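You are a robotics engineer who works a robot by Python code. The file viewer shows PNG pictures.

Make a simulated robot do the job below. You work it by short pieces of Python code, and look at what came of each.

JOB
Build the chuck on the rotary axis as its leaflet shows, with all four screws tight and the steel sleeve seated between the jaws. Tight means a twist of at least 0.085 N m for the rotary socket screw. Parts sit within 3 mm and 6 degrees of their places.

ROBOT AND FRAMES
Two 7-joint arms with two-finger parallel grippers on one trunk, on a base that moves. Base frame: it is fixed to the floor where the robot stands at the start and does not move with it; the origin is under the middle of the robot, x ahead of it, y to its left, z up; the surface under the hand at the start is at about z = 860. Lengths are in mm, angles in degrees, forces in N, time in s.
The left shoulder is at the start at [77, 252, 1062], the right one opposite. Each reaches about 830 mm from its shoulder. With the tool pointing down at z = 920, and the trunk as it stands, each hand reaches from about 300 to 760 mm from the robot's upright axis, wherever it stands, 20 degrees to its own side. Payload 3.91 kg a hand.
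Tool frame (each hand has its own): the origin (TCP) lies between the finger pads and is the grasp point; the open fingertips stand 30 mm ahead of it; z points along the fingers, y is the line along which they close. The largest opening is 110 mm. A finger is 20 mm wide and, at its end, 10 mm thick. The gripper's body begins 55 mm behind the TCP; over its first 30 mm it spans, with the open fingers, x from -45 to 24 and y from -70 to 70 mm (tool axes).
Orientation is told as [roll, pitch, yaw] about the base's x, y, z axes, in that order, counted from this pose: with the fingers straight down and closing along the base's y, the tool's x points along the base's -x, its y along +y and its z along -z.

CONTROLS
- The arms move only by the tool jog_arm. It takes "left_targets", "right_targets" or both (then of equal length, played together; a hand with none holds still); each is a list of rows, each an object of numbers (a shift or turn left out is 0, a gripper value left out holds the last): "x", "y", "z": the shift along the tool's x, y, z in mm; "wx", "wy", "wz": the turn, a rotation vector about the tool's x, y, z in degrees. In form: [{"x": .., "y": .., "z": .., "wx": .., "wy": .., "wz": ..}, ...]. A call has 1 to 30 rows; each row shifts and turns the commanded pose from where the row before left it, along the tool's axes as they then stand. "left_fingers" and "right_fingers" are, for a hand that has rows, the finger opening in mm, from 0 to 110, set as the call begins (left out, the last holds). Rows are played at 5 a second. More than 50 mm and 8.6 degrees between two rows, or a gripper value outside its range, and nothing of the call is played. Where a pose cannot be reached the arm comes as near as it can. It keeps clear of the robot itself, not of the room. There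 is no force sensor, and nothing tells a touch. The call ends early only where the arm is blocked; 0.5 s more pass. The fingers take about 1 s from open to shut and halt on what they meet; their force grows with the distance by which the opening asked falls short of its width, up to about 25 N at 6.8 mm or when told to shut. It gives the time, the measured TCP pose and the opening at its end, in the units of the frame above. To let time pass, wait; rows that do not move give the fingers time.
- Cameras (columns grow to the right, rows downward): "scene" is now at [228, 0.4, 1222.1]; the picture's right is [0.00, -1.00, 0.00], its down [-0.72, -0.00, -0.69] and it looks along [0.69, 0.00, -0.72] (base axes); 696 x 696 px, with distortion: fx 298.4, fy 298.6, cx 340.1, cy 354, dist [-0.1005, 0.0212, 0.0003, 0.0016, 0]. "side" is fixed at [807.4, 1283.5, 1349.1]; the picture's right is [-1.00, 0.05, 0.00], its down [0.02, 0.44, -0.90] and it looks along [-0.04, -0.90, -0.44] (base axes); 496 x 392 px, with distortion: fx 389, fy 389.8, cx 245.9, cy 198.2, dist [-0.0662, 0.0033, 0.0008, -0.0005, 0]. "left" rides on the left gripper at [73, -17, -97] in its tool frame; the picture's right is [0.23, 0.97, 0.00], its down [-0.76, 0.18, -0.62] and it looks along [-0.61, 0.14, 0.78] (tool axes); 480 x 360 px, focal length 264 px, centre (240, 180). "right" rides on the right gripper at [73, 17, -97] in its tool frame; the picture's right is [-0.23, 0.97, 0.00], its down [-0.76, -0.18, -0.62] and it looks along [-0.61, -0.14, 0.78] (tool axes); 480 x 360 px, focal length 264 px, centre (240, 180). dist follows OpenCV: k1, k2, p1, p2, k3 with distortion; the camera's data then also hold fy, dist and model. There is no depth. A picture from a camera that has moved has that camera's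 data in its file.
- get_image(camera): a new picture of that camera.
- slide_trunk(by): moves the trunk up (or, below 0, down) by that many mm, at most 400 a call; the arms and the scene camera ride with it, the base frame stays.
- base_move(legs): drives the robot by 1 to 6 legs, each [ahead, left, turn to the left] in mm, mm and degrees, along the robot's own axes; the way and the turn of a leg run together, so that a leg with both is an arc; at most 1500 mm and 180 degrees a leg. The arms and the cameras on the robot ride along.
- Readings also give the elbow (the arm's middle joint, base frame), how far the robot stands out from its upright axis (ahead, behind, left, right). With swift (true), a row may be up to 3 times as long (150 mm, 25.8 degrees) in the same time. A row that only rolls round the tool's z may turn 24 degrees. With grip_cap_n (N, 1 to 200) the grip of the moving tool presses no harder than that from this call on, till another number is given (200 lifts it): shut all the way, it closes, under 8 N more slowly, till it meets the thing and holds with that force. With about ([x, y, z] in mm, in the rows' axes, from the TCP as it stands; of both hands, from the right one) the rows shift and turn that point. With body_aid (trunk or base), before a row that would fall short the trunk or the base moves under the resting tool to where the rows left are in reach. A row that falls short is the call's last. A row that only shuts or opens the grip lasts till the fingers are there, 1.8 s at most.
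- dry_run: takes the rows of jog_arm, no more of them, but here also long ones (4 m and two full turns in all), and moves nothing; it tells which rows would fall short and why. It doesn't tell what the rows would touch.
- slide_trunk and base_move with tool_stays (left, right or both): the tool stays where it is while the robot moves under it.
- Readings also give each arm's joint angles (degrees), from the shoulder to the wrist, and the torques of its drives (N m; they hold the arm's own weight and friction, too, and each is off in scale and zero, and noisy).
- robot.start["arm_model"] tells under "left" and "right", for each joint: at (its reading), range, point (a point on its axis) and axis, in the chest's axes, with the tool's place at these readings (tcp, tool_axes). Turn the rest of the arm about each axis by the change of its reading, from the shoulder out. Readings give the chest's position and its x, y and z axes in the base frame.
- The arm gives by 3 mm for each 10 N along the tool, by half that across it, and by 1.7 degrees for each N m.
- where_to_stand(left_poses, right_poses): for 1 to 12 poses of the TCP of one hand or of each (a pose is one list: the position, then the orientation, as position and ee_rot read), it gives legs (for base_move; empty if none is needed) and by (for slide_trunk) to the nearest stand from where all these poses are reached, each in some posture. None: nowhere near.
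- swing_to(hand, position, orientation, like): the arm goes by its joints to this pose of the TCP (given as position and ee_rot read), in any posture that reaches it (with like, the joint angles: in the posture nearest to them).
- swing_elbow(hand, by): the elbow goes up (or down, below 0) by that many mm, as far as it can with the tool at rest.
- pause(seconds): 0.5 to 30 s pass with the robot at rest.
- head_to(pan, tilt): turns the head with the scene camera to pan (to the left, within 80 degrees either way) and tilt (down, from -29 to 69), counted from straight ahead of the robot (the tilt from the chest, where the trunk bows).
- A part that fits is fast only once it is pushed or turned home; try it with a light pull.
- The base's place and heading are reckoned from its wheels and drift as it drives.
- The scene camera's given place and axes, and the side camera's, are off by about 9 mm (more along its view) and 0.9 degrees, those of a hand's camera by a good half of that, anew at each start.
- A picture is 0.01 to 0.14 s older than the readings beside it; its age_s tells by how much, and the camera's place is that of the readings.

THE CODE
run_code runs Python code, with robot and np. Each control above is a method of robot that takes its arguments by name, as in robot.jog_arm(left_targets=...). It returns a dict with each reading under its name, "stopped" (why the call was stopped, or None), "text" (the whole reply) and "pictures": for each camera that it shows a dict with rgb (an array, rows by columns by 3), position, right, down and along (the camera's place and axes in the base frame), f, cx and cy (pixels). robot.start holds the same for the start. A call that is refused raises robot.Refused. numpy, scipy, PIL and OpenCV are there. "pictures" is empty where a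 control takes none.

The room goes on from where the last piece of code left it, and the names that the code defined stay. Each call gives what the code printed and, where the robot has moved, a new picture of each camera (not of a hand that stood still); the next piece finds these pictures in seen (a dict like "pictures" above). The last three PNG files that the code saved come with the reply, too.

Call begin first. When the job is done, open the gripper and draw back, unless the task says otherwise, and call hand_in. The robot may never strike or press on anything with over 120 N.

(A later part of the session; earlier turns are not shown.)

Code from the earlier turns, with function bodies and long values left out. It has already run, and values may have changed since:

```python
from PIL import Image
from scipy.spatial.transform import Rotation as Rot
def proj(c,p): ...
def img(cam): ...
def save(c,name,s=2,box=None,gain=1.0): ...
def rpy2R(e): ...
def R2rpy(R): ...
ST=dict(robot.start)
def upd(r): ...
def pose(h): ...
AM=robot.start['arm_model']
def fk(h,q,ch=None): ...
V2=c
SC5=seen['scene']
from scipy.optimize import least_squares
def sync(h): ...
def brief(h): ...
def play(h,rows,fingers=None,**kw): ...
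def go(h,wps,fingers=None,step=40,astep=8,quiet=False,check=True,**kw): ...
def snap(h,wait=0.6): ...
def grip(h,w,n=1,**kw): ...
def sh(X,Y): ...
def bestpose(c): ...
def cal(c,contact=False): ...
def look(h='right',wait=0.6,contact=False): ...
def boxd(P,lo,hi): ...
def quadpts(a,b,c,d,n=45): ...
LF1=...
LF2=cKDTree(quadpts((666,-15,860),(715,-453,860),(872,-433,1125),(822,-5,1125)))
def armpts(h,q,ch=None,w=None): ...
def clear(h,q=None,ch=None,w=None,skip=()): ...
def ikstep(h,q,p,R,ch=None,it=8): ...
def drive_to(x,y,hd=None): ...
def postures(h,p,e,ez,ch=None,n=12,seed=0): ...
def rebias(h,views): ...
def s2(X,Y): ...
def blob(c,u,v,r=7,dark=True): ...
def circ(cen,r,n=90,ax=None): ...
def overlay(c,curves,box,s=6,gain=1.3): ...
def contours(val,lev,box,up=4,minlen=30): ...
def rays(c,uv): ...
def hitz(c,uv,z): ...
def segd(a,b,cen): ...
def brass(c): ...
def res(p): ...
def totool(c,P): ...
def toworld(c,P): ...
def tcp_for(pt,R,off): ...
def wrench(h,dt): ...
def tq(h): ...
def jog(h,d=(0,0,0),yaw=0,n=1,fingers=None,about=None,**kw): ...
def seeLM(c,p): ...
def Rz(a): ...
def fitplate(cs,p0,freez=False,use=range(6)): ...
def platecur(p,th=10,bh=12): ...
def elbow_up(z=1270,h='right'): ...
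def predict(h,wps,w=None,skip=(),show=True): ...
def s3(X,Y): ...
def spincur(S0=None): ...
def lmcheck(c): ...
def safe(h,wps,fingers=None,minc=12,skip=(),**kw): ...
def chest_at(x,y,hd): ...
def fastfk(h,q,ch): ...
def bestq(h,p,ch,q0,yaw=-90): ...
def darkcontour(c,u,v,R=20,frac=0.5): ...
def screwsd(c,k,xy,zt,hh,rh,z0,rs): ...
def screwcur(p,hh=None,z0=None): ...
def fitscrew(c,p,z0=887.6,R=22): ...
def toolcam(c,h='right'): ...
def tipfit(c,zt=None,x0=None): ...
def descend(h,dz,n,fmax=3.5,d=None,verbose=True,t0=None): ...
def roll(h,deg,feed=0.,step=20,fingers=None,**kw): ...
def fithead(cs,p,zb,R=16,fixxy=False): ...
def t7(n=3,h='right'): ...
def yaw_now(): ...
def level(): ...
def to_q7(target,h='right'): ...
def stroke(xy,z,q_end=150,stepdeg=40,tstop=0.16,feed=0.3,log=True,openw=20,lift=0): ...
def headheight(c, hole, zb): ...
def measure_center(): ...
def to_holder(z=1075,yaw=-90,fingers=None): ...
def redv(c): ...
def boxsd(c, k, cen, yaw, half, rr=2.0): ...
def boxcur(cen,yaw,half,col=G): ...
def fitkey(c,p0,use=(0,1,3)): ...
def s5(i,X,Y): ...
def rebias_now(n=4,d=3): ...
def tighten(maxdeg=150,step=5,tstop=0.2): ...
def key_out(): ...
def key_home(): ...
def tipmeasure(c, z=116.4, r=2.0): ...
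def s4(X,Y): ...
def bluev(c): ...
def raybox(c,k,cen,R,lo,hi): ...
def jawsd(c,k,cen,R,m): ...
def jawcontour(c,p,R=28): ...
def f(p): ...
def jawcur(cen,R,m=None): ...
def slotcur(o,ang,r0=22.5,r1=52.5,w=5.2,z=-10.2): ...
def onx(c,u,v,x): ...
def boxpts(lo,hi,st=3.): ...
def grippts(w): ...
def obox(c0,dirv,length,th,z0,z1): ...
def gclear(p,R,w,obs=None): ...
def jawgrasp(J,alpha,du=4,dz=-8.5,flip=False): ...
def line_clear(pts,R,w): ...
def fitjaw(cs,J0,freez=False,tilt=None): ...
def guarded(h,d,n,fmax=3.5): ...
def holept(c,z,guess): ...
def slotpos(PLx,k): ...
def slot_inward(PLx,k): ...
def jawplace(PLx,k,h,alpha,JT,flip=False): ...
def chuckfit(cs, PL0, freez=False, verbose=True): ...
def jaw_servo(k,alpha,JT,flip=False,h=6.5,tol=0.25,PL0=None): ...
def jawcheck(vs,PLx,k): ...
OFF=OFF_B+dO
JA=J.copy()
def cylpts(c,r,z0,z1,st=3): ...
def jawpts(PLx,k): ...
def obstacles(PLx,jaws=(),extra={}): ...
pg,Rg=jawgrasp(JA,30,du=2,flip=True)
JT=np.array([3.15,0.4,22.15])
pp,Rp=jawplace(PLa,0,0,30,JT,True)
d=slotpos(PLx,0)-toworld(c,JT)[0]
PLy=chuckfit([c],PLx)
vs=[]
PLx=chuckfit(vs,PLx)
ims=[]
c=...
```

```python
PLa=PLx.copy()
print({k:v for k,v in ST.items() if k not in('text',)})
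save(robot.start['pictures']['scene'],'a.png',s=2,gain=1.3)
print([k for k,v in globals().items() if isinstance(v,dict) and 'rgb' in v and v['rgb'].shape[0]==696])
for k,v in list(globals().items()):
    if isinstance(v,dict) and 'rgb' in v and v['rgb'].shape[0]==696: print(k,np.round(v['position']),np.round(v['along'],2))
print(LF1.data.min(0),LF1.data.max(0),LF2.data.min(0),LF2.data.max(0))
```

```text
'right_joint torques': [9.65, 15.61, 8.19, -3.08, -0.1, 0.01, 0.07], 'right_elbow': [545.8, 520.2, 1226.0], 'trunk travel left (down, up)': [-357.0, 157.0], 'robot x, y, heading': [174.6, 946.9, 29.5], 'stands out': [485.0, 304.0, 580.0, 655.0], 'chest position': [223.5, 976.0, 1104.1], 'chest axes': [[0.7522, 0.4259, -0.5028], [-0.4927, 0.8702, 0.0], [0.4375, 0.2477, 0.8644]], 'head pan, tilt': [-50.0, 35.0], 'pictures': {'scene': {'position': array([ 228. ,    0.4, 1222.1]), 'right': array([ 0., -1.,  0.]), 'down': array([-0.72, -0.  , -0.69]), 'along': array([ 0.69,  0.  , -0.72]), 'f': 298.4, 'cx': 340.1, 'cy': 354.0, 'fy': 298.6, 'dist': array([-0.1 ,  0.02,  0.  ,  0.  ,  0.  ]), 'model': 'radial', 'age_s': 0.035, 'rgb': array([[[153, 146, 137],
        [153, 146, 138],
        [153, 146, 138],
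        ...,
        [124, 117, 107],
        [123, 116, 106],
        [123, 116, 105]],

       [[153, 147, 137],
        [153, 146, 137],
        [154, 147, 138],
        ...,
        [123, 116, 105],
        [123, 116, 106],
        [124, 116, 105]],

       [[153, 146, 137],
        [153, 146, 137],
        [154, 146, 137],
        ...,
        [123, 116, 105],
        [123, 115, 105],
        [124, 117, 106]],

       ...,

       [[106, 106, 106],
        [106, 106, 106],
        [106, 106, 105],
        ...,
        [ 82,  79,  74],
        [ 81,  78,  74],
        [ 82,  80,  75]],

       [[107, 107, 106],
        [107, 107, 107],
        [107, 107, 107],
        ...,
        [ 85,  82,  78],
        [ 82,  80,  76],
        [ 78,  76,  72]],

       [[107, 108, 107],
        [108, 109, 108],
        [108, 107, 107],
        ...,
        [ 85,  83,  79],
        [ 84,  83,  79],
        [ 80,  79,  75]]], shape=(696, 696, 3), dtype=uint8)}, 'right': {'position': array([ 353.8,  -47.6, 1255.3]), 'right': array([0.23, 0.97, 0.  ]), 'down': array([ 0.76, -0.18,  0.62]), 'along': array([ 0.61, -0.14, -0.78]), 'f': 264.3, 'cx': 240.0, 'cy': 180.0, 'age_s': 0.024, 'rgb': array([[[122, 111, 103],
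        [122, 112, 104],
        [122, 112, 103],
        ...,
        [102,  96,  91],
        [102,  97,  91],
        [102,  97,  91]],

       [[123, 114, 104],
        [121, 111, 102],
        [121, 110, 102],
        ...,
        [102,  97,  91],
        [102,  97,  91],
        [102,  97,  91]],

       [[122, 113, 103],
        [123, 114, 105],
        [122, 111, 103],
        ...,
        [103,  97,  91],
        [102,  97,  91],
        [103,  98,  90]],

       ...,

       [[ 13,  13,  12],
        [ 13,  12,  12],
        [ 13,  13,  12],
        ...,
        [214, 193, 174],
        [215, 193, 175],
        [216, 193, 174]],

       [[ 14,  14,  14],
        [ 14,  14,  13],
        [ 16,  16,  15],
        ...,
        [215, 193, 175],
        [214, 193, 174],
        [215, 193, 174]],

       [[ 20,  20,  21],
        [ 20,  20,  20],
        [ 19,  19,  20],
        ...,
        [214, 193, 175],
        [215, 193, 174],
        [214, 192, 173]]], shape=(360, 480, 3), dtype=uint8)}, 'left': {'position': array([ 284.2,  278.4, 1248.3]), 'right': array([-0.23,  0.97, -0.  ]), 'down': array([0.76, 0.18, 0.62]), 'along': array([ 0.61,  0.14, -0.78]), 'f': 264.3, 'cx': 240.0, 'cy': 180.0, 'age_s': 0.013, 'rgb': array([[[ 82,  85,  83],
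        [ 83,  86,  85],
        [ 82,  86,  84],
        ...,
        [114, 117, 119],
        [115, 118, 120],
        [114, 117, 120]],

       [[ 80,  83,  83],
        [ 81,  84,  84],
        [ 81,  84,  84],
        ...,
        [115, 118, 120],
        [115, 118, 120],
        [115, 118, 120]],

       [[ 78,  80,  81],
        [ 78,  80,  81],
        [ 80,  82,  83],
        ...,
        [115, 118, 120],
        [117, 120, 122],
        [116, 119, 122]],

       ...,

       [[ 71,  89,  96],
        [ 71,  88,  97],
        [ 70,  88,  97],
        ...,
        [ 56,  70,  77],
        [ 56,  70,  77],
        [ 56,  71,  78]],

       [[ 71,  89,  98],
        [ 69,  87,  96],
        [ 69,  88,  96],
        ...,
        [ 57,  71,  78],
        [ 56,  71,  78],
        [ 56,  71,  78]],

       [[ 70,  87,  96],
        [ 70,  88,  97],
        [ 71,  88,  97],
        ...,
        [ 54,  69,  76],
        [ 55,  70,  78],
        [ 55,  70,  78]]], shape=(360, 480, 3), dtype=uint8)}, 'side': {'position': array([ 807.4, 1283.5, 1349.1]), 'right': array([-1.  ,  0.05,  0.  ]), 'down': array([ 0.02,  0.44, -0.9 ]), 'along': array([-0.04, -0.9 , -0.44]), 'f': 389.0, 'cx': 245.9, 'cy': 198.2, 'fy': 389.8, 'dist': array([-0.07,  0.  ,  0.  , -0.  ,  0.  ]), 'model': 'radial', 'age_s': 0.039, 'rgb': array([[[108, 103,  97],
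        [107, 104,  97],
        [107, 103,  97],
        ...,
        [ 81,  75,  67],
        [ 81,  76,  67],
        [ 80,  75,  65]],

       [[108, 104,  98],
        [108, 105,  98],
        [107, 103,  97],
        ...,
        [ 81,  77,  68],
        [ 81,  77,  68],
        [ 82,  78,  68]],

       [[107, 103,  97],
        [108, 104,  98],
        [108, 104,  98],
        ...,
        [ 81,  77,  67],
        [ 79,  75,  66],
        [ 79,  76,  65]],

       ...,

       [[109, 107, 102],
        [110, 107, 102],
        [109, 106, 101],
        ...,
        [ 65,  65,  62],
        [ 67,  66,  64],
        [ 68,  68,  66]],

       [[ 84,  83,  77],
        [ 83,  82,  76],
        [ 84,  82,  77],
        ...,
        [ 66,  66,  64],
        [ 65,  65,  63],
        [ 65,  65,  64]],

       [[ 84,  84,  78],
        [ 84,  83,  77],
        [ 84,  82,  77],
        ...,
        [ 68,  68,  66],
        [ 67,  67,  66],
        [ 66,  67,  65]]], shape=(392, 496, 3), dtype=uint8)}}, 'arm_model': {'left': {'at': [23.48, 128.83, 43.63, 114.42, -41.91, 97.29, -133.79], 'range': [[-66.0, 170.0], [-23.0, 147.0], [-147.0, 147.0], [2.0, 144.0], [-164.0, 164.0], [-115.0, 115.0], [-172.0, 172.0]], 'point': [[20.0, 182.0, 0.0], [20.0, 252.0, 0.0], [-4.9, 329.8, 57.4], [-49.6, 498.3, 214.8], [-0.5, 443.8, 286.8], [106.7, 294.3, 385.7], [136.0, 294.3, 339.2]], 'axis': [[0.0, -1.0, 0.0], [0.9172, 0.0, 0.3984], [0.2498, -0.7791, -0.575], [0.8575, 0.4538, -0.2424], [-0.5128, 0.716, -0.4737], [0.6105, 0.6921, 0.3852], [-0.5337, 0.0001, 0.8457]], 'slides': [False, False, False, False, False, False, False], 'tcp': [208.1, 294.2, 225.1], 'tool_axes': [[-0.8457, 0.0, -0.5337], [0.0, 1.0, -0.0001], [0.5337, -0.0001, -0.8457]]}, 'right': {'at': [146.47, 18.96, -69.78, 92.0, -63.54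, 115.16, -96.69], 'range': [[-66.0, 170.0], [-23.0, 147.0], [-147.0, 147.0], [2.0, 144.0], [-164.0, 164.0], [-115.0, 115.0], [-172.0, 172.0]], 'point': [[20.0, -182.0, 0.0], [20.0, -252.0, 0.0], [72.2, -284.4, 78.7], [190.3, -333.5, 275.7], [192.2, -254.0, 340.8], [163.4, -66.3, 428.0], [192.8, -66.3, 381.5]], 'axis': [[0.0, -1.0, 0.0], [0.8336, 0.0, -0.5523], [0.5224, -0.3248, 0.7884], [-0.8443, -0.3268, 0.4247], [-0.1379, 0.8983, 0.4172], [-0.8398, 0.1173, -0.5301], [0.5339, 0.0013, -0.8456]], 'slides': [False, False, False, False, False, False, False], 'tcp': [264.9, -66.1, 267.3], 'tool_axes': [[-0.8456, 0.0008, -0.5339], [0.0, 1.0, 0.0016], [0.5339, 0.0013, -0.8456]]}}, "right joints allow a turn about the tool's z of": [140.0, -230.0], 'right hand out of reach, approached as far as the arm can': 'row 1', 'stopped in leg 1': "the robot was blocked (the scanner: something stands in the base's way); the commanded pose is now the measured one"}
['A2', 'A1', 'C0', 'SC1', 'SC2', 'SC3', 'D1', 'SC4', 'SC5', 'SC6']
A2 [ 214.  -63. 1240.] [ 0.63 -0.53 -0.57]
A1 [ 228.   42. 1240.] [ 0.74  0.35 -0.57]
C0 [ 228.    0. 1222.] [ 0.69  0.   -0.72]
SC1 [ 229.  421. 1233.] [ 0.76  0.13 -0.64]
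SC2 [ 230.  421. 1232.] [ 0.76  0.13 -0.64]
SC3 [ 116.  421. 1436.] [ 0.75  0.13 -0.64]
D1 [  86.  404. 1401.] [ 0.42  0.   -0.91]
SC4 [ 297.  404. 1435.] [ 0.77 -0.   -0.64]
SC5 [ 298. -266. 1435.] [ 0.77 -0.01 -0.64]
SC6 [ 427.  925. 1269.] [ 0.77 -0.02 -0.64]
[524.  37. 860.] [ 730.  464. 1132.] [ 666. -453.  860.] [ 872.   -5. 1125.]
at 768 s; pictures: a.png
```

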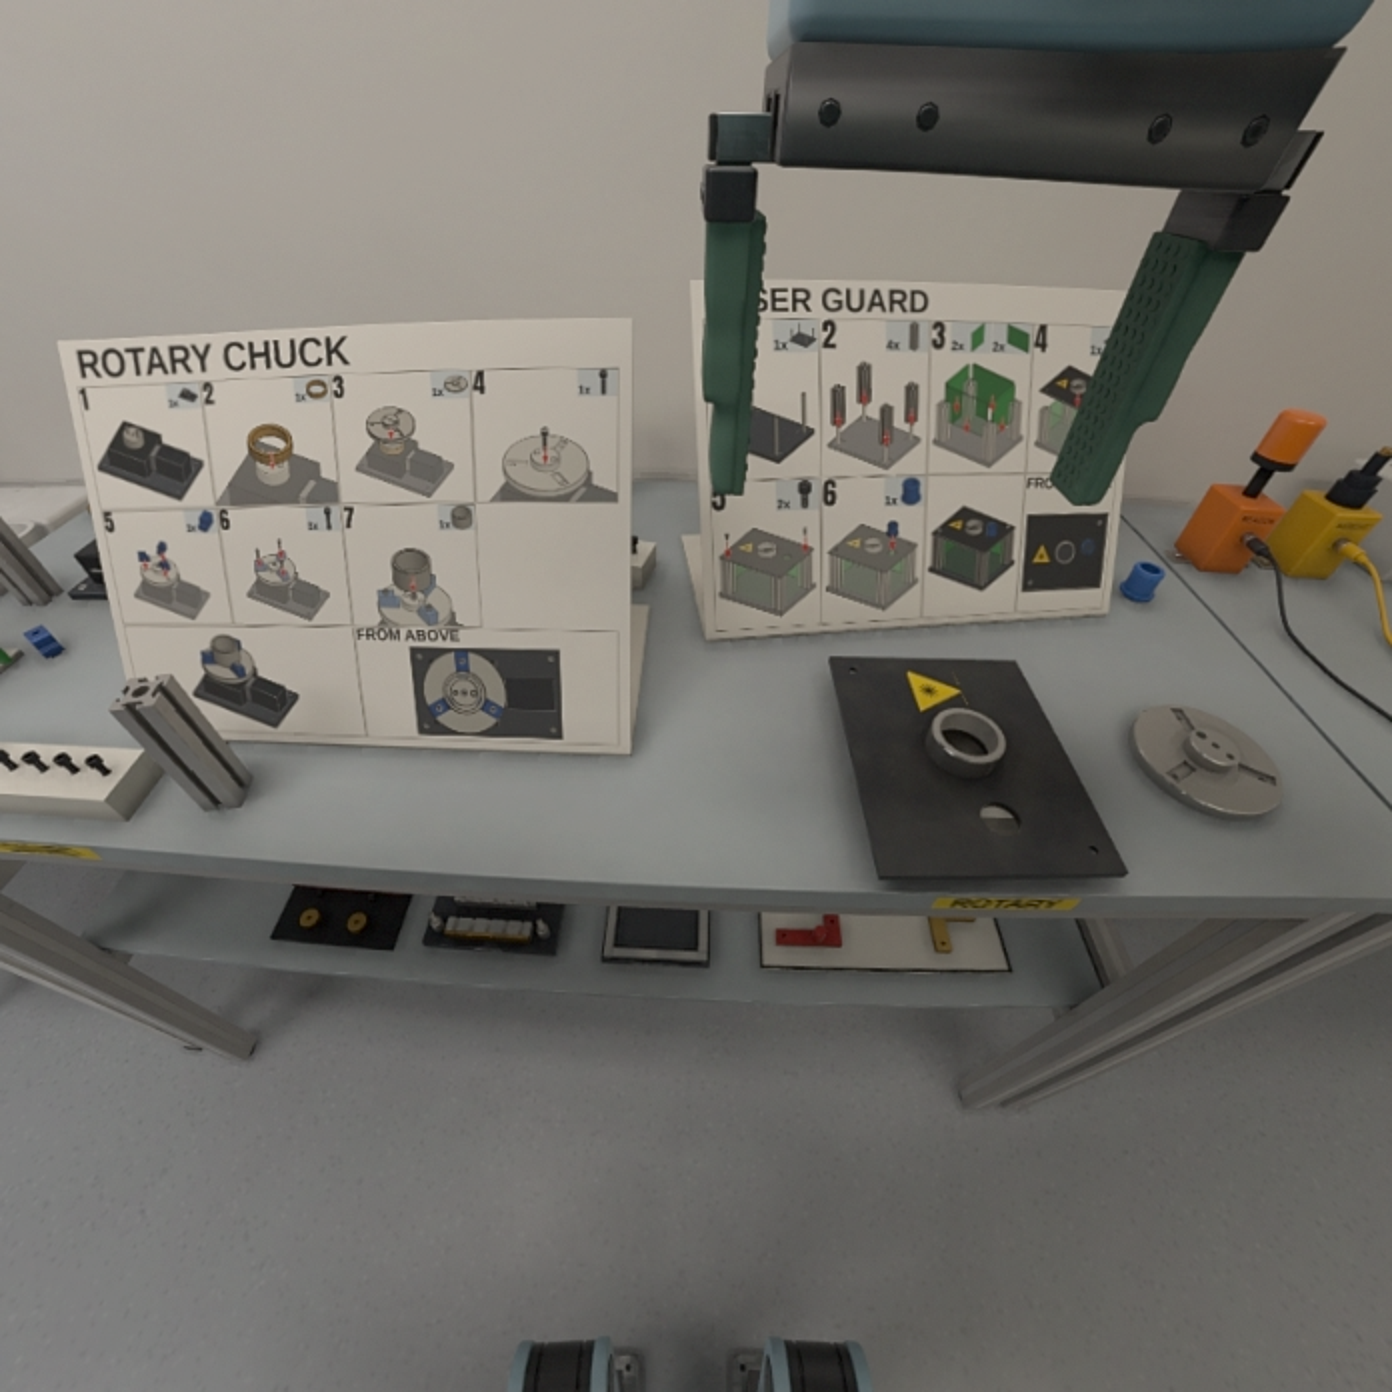

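```python
save(SC5,'a.png',s=2,gain=1.4)
for h in('left','right'): print(h,pose(h)[0].round(),R2rpy(pose(h)[1]).round(),np.round(ST[h+'_joint angles']),ST[h+'_elbow'])
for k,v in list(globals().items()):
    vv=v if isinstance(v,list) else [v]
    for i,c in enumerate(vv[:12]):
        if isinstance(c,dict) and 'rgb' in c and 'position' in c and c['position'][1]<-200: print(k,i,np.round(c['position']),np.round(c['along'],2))
```

```text
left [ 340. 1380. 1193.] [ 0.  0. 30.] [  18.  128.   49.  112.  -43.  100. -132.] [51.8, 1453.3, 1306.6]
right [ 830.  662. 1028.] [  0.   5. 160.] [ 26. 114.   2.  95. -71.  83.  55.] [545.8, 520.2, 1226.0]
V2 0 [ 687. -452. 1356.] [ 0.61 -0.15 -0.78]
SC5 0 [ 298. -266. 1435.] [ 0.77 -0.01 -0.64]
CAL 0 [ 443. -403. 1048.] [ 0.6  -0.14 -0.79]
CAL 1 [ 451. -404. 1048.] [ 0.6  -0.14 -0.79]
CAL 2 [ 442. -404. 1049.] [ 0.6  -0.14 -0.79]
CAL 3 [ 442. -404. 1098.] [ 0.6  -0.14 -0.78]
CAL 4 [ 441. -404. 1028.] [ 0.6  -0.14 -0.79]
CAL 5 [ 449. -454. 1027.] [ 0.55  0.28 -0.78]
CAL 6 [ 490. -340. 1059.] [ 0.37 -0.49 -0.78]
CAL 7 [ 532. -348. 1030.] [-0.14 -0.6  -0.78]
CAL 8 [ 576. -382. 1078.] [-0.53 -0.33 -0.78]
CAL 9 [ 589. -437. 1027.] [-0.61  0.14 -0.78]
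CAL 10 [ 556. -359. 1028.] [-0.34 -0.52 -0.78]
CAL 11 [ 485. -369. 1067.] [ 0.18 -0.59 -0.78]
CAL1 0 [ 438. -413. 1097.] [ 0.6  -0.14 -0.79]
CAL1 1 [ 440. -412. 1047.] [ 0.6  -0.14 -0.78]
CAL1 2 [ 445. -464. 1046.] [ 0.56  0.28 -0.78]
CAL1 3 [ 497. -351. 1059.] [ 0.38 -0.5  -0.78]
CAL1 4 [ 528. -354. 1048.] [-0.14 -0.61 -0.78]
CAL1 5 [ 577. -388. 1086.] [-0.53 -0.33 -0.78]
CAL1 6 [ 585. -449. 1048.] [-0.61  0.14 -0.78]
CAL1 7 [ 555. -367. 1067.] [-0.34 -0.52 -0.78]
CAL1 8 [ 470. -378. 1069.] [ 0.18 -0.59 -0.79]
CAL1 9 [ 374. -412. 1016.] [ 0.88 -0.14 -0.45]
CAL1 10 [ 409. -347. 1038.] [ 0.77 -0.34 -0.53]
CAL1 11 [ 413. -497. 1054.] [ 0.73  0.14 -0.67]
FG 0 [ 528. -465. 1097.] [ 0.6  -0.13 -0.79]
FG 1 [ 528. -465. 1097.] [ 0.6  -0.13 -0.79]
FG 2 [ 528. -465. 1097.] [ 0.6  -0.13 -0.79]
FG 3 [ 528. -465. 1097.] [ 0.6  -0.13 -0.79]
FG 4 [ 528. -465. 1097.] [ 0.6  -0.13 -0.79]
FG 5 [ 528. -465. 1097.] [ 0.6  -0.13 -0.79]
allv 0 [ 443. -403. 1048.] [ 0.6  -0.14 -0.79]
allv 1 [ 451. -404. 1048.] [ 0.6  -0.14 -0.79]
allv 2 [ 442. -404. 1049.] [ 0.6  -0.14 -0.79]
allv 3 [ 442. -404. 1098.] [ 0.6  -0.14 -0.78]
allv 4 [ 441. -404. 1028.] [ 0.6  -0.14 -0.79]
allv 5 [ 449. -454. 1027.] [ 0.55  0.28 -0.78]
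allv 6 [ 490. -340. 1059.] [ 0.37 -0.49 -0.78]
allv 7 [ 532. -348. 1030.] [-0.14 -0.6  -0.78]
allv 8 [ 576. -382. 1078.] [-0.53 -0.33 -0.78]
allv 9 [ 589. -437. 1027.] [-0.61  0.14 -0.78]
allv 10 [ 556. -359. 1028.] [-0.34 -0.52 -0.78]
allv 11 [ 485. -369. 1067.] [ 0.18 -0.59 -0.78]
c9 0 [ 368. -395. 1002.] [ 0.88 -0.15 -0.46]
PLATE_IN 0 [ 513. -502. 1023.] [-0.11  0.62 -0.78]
at 768 s; pictures: a.png
```

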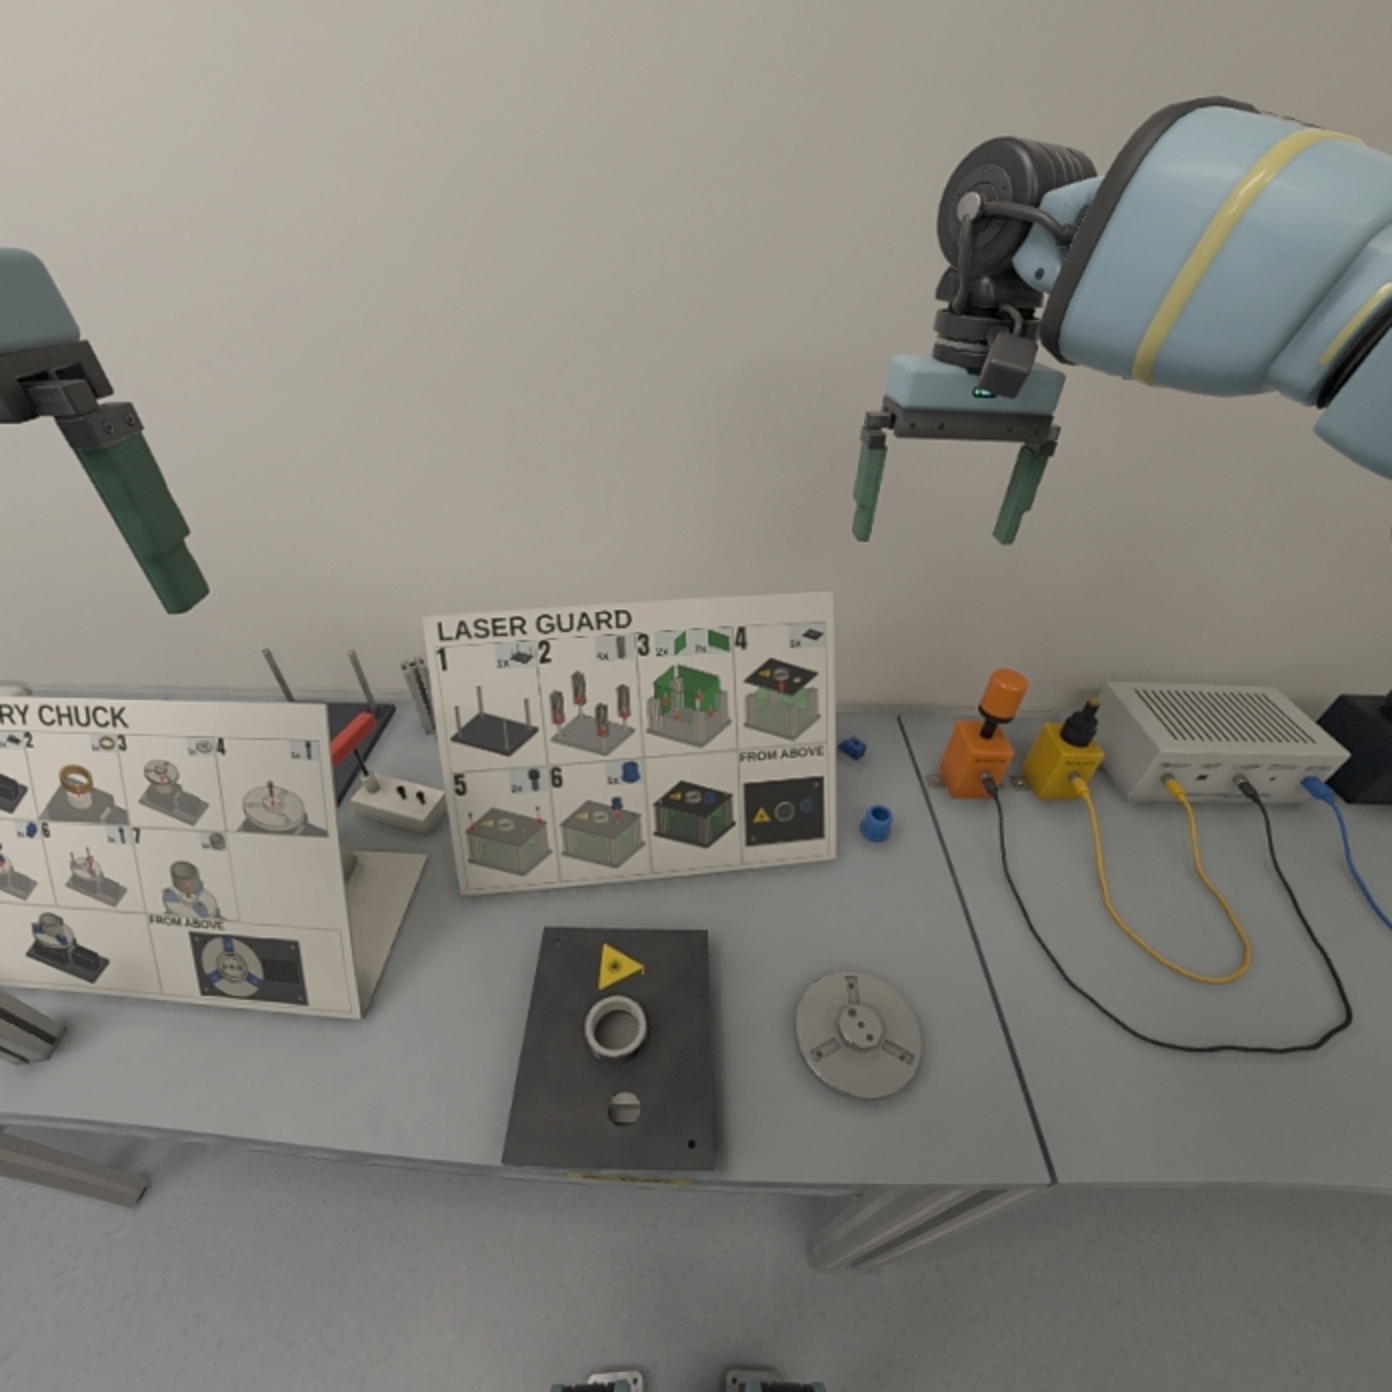

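```python
c=V2 if isinstance(V2,dict) else V2[0]
save(c,'a.png',s=3,gain=1.4)
u,v=proj(c,[900,-507,875]);print(u,v)
b=np.array([u-30,v-30,u+30,v+30]).astype(int)
u2,v2=proj(SC5,[900,-507,875]);b2=np.array([u2-20,v2-20,u2+20,v2+20]).astype(int)
Image.fromarray(np.hstack([overlay(c,[],b,s=10,gain=1.8),overlay(SC5,[],b2,s=15,gain=1.8)])).save('b.png')
```

```text
238.5312174021892 113.953184254717
at 768 s; pictures: a.png, b.png
```

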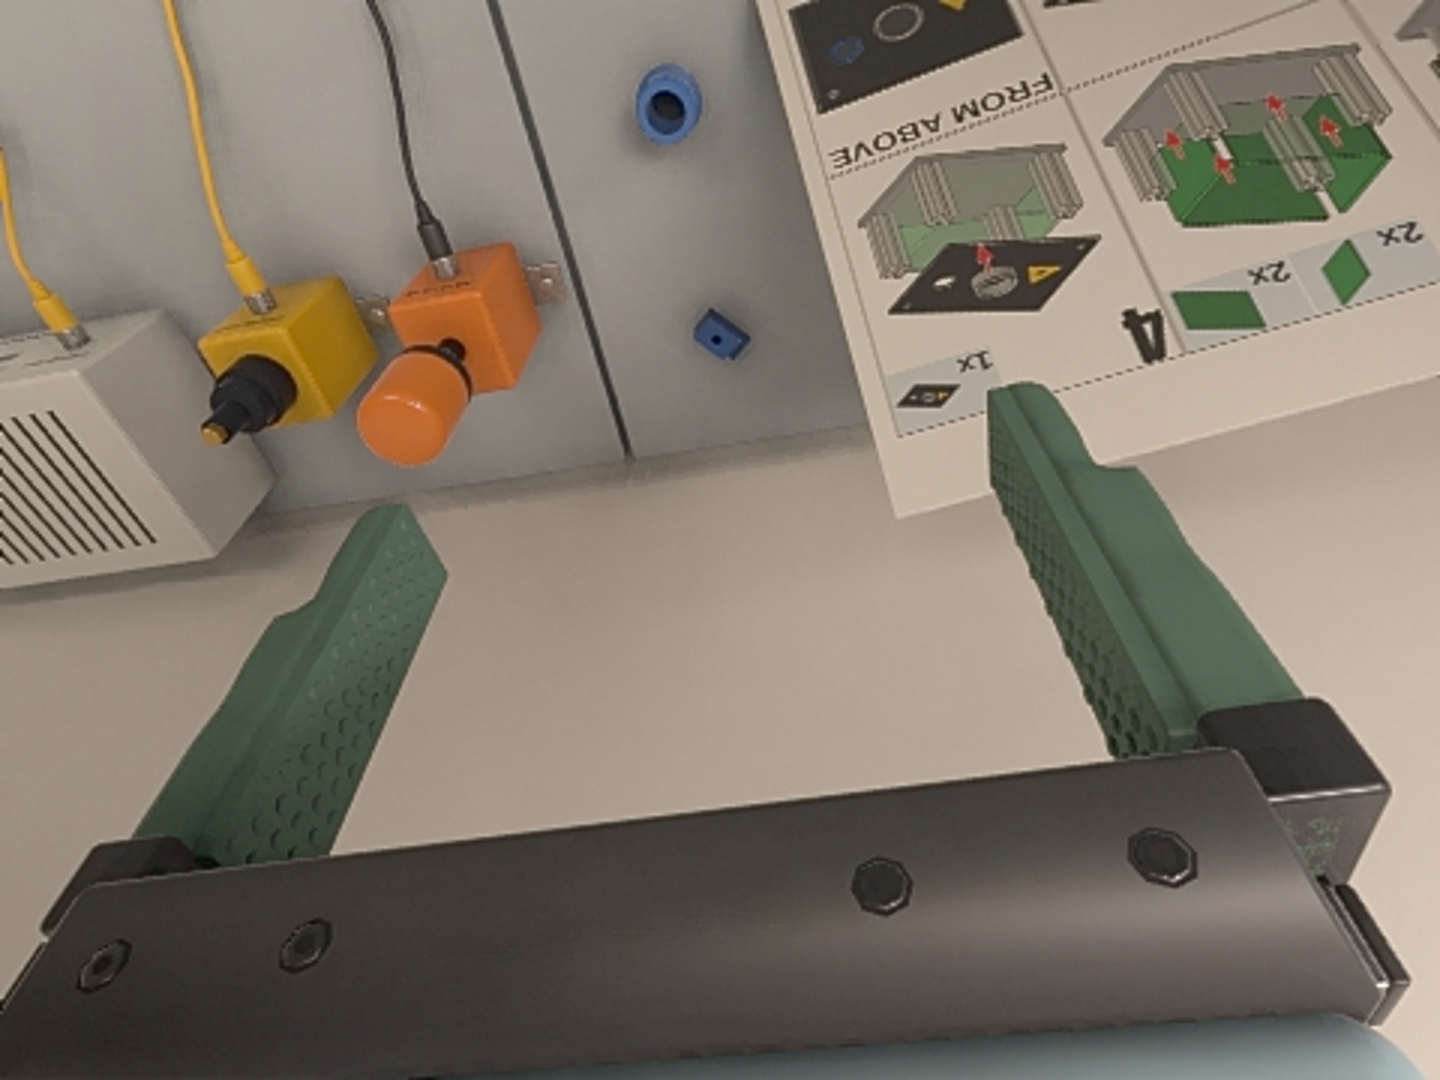

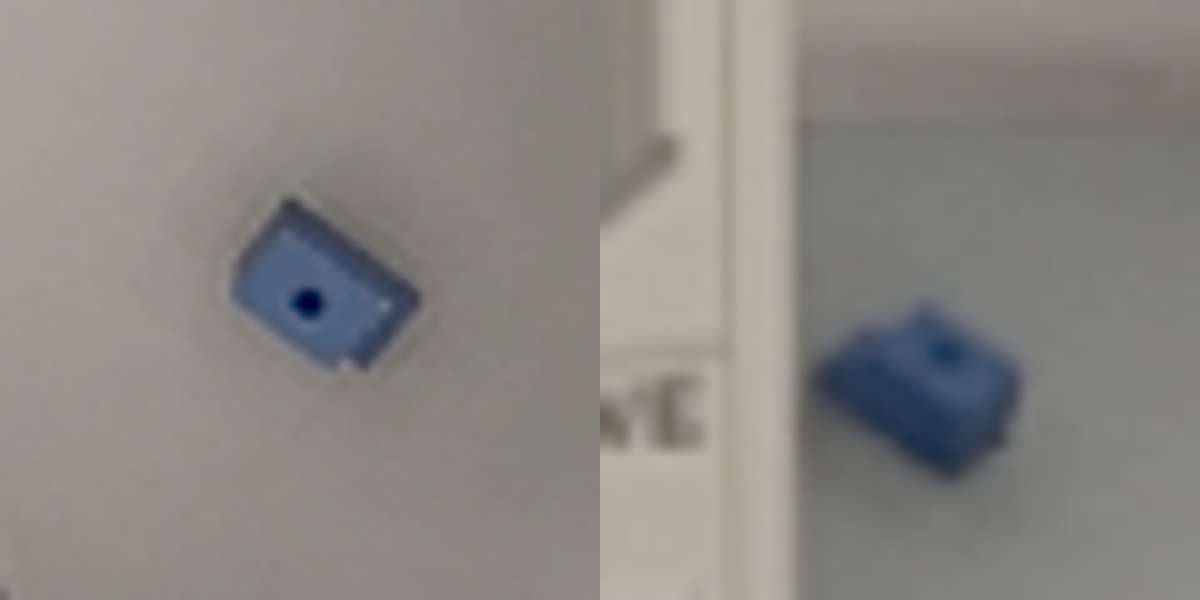

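```python
JC=np.array([900,-507,882,42.])
OFF_A=OFF.copy();OFF=np.zeros(3)
def solveq(p,R,ch,q0,ez=1230):
    rg=np.array(AM['right']['range']);mid=rg.mean(1);half=(rg[:,1]-rg[:,0])/2
    def f(q):
        pp,RR,pts,_=fk('right',q,ch);m=half-np.abs(q-mid)
        return np.r_[pp-p,200*Rot.from_matrix(R@RR.T).as_rotvec(),0.1*np.maximum(20-m[:6],0),0.01*max(ez-pts[3][2],0)]
    s=least_squares(f,np.clip(q0,rg[:,0]+1,rg[:,1]-1),bounds=(rg[:,0],rg[:,1]),max_nfev=60);return s.x,np.linalg.norm(s.fun[:6])
pg,Rg=jawgrasp(JC,12,du=1,flip=True)
for st in [(160,-350,0),(160,-420,0),(160,-420,10),(160,-480,10),(160,-420,20),(160,-500,20),(130,-500,25)]:
    ch=chest_at(*st);out=[]
    for dz in(0,150):
        q,e=solveq(pg+[0,0,dz],Rg,ch,[-13,130,-3,47,-32,78,-54]);out.append((np.round(q).astype(int).tolist(),round(e,1),{k:v for k,v in clear('right',q,ch,26).items() if v[0]<50}))
    print(st,*out,sep='\n   ')
OFF=OFF_A.copy()
```

```text
(160, -350, 0)
   ([-62, 147, 90, 72, -92, 64, -3], np.float64(69.9), {'leaf2': (46, 'body'), 'orange': (-23, 'wrist'), 'bush': (40, 'body')})
   ([-48, 147, 90, 71, -83, 73, -3], np.float64(78.5), {'orange': (34, 'finger')})
(160, -420, 0)
   ([-62, 147, 90, 79, -95, 58, 5], np.float64(102.4), {'orange': (-32, 'wrist'), 'bush': (40, 'finger')})
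   ([-48, 147, 90, 78, -85, 66, 4], np.float64(109.2), {'orange': (14, 'finger')})
(160, -420, 10)
   ([-61, 147, 90, 67, -92, 71, 3], np.float64(30.2), {'leaf2': (40, 'body'), 'orange': (-9, 'body')})
   ([-46, 147, 90, 66, -84, 81, 2], np.float64(40.7), {'orange': (48, 'finger')})
(160, -480, 10)
   ([-61, 147, 90, 74, -94, 66, 10], np.float64(60.5), {'orange': (-30, 'wrist'), 'bush': (45, 'body')})
   ([-47, 147, 90, 73, -85, 74, 9], np.float64(69.4), {'orange': (30, 'finger')})
(160, -420, 20)
   ([-47, 138, 65, 70, -75, 66, 3], np.float64(0.0), {'leaf2': (40, 'fore'), 'wall': (43, 'cam'), 'orange': (-6, 'body')})
   ([-40, 140, 80, 63, -78, 87, 1], np.float64(0.0), {'leaf2': (20, 'body'), 'wall': (43, 'cam')})
(160, -500, 20)
   ([-59, 147, 87, 63, -90, 76, 9], np.float64(1.4), {'leaf2': (41, 'body'), 'wall': (44, 'cam'), 'orange': (-7, 'body')})
   ([-46, 147, 90, 62, -85, 88, 8], np.float64(13.2), {'leaf2': (30, 'body')})
(130, -500, 25)
   ([-49, 144, 65, 60, -73, 67, 3], np.float64(0.1), {'leaf2': (40, 'fore'), 'wall': (43, 'cam'), 'orange': (-6, 'body')})
   ([-43, 147, 83, 51, -81, 89, 1], np.float64(0.1), {'leaf2': (20, 'body'), 'wall': (43, 'cam')})
at 768 s; pictures: none, as the robot has not moved
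```

```python
OFF=np.zeros(3)
for st in [(130,-450,35),(130,-520,35),(110,-480,45),(110,-550,45),(80,-500,55),(80,-580,55)]:
    ch=chest_at(*st);out=[]
    for dz in(0,150,290):
        q,e=solveq(pg+[0,0,dz],Rg,ch,[-13,130,-3,47,-32,78,-54]);out.append((np.round(q).astype(int).tolist(),round(float(e),1),fk('right',q,ch)[2][3].round().tolist(),{k:v for k,v in clear('right',q,ch,26).items() if v[0]<50}))
    print(st,*out,sep='\n   ')
OFF=OFF_A.copy()
```

```text
(130, -450, 35)
   ([-24, 128, 28, 77, -59, 54, 0], 0.0, [636.0, -710.0, 1200.0], {'leaf2': (40, 'fore'), 'wall': (43, 'cam'), 'orange': (-6, 'body')})
   ([-16, 127, 42, 71, -63, 77, 0], 0.0, [620.0, -722.0, 1229.0], {'leaf2': (20, 'body'), 'wall': (43, 'cam')})
   ([-17, 135, 60, 49, -68, 99, -7], 0.0, [619.0, -676.0, 1258.0], {'wall': (43, 'cam')})
(130, -520, 35)
   ([-37, 131, 49, 73, -70, 61, 9], 0.0, [654.0, -746.0, 1168.0], {'leaf2': (40, 'fore'), 'wall': (43, 'cam'), 'orange': (-6, 'body')})
   ([-32, 131, 67, 66, -75, 84, 7], 0.0, [646.0, -748.0, 1196.0], {'leaf2': (20, 'body'), 'wall': (43, 'cam')})
   ([-24, 144, 70, 41, -72, 101, -4], 0.1, [629.0, -688.0, 1252.0], {'wall': (43, 'cam')})
(110, -480, 45)
   ([-10, 127, 3, 79, -47, 47, -6], 0.0, [635.0, -684.0, 1229.0], {'leaf2': (40, 'fore'), 'wall': (43, 'cam'), 'orange': (-6, 'body')})
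   ([3, 127, 11, 73, -52, 70, -4], 0.0, [610.0, -706.0, 1263.0], {'leaf2': (20, 'body'), 'wall': (43, 'cam')})
   ([-3, 129, 40, 51, -62, 97, -7], 0.0, [615.0, -678.0, 1268.0], {'wall': (43, 'cam')})
(110, -550, 45)
   ([-21, 128, 22, 75, -57, 53, 5], 0.0, [651.0, -725.0, 1205.0], {'leaf2': (40, 'fore'), 'wall': (43, 'cam'), 'orange': (-6, 'body')})
   ([-12, 127, 35, 68, -61, 76, 4], 0.0, [635.0, -741.0, 1236.0], {'leaf2': (20, 'body'), 'wall': (43, 'cam')})
   ([-16, 135, 57, 45, -69, 99, -2], 0.0, [630.0, -695.0, 1258.0], {'wall': (43, 'cam')})
(80, -500, 55)
   ([0, 127, -20, 76, -30, 44, -19], 0.0, [621.0, -639.0, 1245.0], {'leaf2': (40, 'fore'), 'wall': (43, 'cam'), 'orange': (-6, 'body')})
   ([16, 127, -13, 70, -43, 67, -12], 0.0, [593.0, -675.0, 1276.0], {'leaf2': (20, 'body'), 'wall': (43, 'cam')})
   ([10, 127, 15, 47, -55, 95, -13], 0.0, [599.0, -652.0, 1277.0], {'wall': (43, 'cam')})
(80, -580, 55)
   ([-11, 127, -2, 72, -41, 48, -6], 0.0, [635.0, -688.0, 1225.0], {'leaf2': (40, 'fore'), 'wall': (43, 'cam'), 'orange': (-6, 'body')})
   ([2, 127, 7, 65, -49, 71, -3], 0.0, [614.0, -714.0, 1259.0], {'leaf2': (20, 'body'), 'wall': (43, 'cam')})
   ([-6, 130, 37, 40, -63, 98, -7], 0.0, [616.0, -675.0, 1264.0], {'wall': (43, 'cam')})
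at 768 s; pictures: none, as the robot has not moved
```

```python
safe('right',[([820,665,1100],[0,0,180]),([790,680,1150],[0,0,-130]),([740,720,1195],[0,0,-90])],fingers=60,step=30)
elbow_up(1290);brief('right')
upd(robot.head_to(pan=-75,tilt=25))
save(img('scene'),'a.png',s=1.5,gain=1.4)
```

```text
TOO NEAR {'joint6': (4, 'limit')}
Traceback (most recent call last):
  File "code136", line 1, in <module>
    safe('right',[([820,665,1100],[0,0,180]),([790,680,1150],[0,0,-130]),([740,720,1195],[0,0,-90])],fingers=60,step=30)
    ~~~~^^^^^^^^^^^^^^^^^^^^^^^^^^^^^^^^^^^^^^^^^^^^^^^^^^^^^^^^^^^^^^^^^^^^^^^^^^^^^^^^^^^^^^^^^^^^^^^^^^^^^^^^^^^^^^^^
  File "code65", line 5, in safe
    if bad: print('TOO NEAR',bad);raise RuntimeError('near')
                                  ^^^^^^^^^^^^^^^^^^^^^^^^^^
RuntimeError: near
at 768 s; pictures: none, as the robot has not moved
```

```python
for tgt in [([740,720,1180],[0,0,-90]),([760,720,1185],[0,0,-90]),([740,720,1190],[15,0,-90]),([740,720,1190],[-15,0,-90]),([720,720,1190],[20,0,-90])]:
    print(tgt,rpy2R(tgt[1])[:,2].round(2),end=' ');predict('right',[([820,665,1100],[0,0,180]),([790,680,1150],[0,0,-130]),tgt],w=60)
```

```text
([740, 720, 1180], [0, 0, -90]) [ 0.  0. -1.] pred q [ 30 116  26  97 -59 109 -42] elb [ 531.  525. 1253.] ikerr 0.0 {}
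([760, 720, 1185], [0, 0, -90]) [ 0.  0. -1.] pred q [ 26 119  27  92 -59 108 -45] elb [ 538.  537. 1263.] ikerr 0.2 {}
([740, 720, 1190], [15, 0, -90]) [ 0.26  0.   -0.97] pred q [ 39 113  25 106 -69 104 -38] elb [ 516.  505. 1237.] ikerr 0.0 {}
([740, 720, 1190], [-15, 0, -90]) [-0.26 -0.   -0.97] pred q [ 24 127  18  85 -44 113 -51] elb [ 536.  562. 1295.] ikerr 0.0 {'joint6': (1, 'limit')}
([720, 720, 1190], [20, 0, -90]) [ 0.34  0.   -0.94] pred q [ 46 110  23 113 -72 105 -34] elb [ 509.  492. 1220.] ikerr 0.0 {}
at 768 s; pictures: none, as the robot has not moved
```

```python
safe('right',[([820,665,1100],[0,0,180]),([790,680,1150],[0,0,-130]),([750,720,1185],[5,0,-90])],fingers=60,step=30)
elbow_up(1280);brief('right')
upd(robot.base_move(legs=[[float(-134*np.cos(np.radians(29.5))),float(134*np.sin(np.radians(29.5))),0.]]));upd(robot.pause(seconds=1));sync('right');sync('left')
print(ST['robot x, y, heading'],ST['stopped'])
upd(robot.head_to(pan=-79,tilt=30))
```

```text
right cmd [ 750.  720. 1185.] [  5.  -0. -90.] err [ 0.2 -3.8  0.3] [-0.2 -0.1  0.2] grip 60.5 q [ 34 120  20  97 -60 104 -45] elb [ 517  525 1268] 
right cmd [ 750.  720. 1185.] [  5.  -0. -90.] err [ 0.2 -3.8  0.3] [-0.2 -0.1  0.2] grip 60.5 q [ 34 120  20  97 -60 104 -45] elb [ 517  525 1268] 
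[37.9, 951.0, 29.1] None
at 776 s; pictures: scene, right, left, side
```

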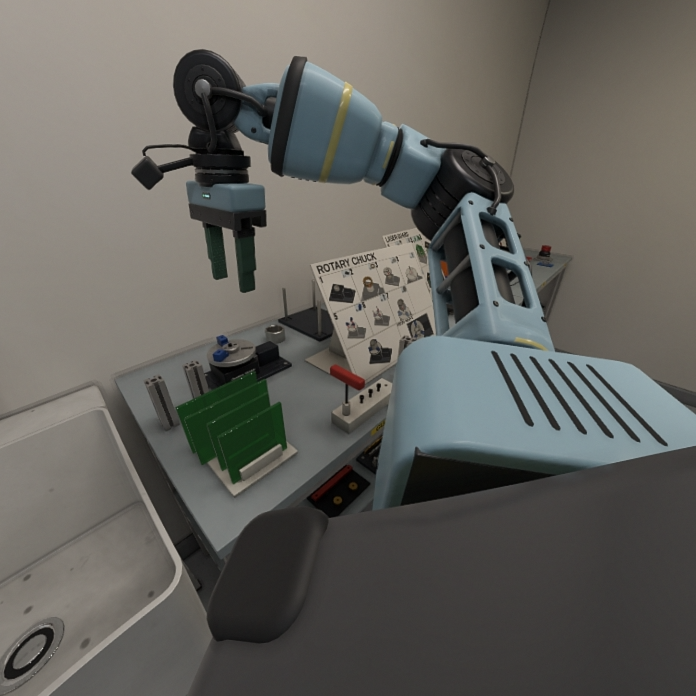

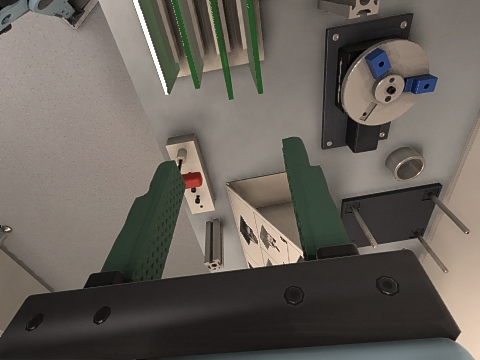

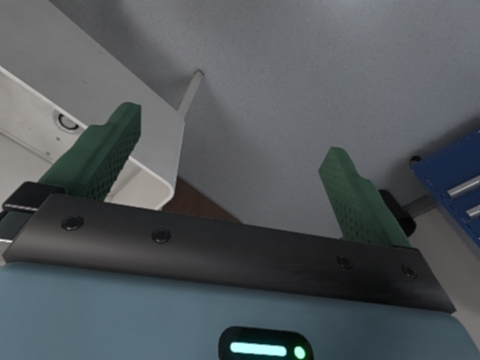

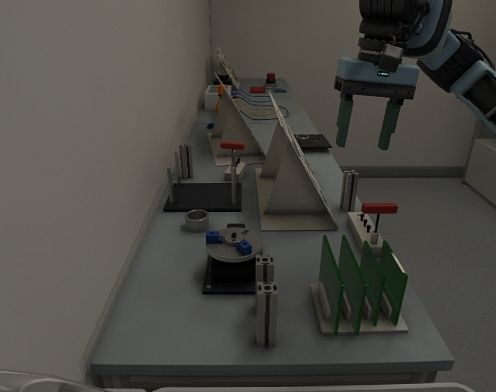

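```python
drive_to(30,250)
upd(robot.head_to(pan=-60,tilt=35))
a=img('scene')
drive_to(30,-490)
upd(robot.head_to(pan=-35,tilt=35))
save(a,'a.png',s=1,gain=1.4)
brief('right')
```

```text
base [32.3, 242.3, 29.0] None chest [81.6, 266.0, 1103.9]
base [23.5, -503.1, 28.0] None chest [72.4, -477.8, 1103.7]
right cmd [ 594.5 -748.7 1186. ] [  4.8   0.  -91.5] err [0. 0. 0.] [0. 0. 0.] grip 60.5 q [ 33 120  20  97 -60 104 -45] elb [ 357 -932 1268]
at 795 s; pictures: scene, right, left, side, a.png
```

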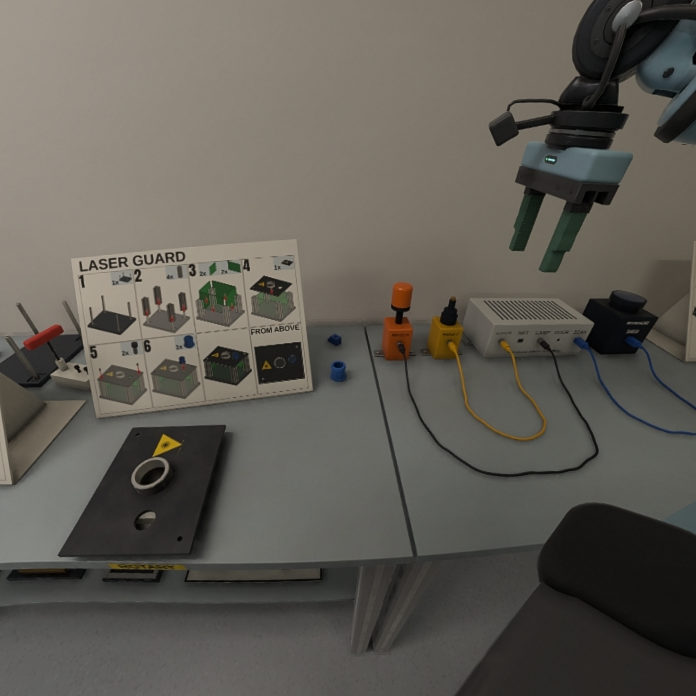

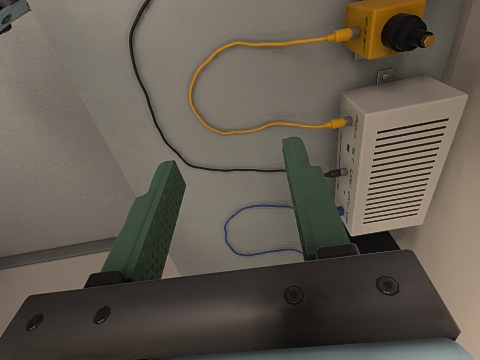

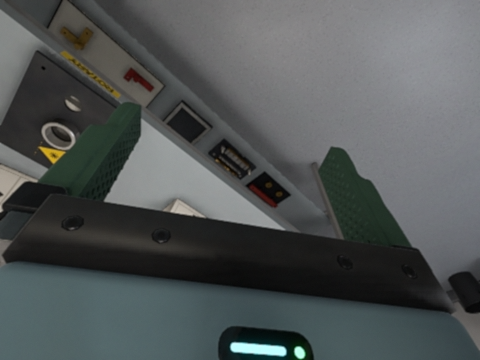

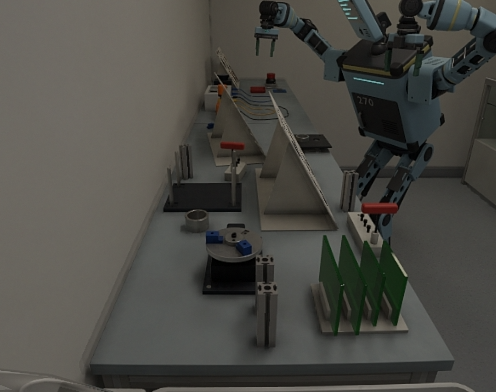

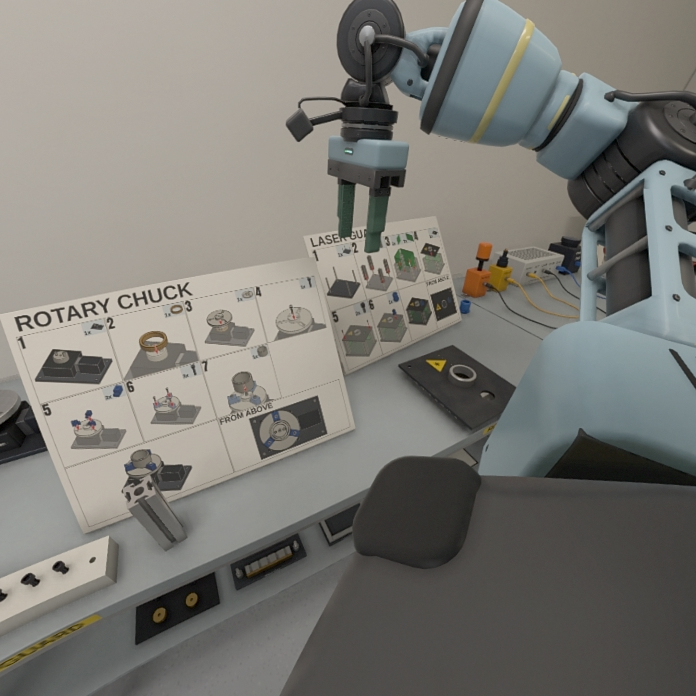

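```python
drive_to(23.5,-503,45)
drive_to(110,-485)
upd(robot.head_to(pan=-48,tilt=35))
brief('right')
SC7=img('scene');save(SC7,'a.png',s=2,gain=1.4)
```

```text
base [25.2, -506.5, 45.3] None chest [62.8, -464.6, 1104.3]
base [112.4, -481.1, 45.3] None chest [148.3, -440.8, 1104.3]
right cmd [ 726.5 -545.2 1186.3] [  4.8   0.1 -74. ] err [0. 0. 0.] [0. 0. 0.] grip 60.5 q [ 33 120  20  97 -60 104 -45] elb [ 555 -791 1269]
at 803 s; pictures: scene, right, left, side, a.png
```

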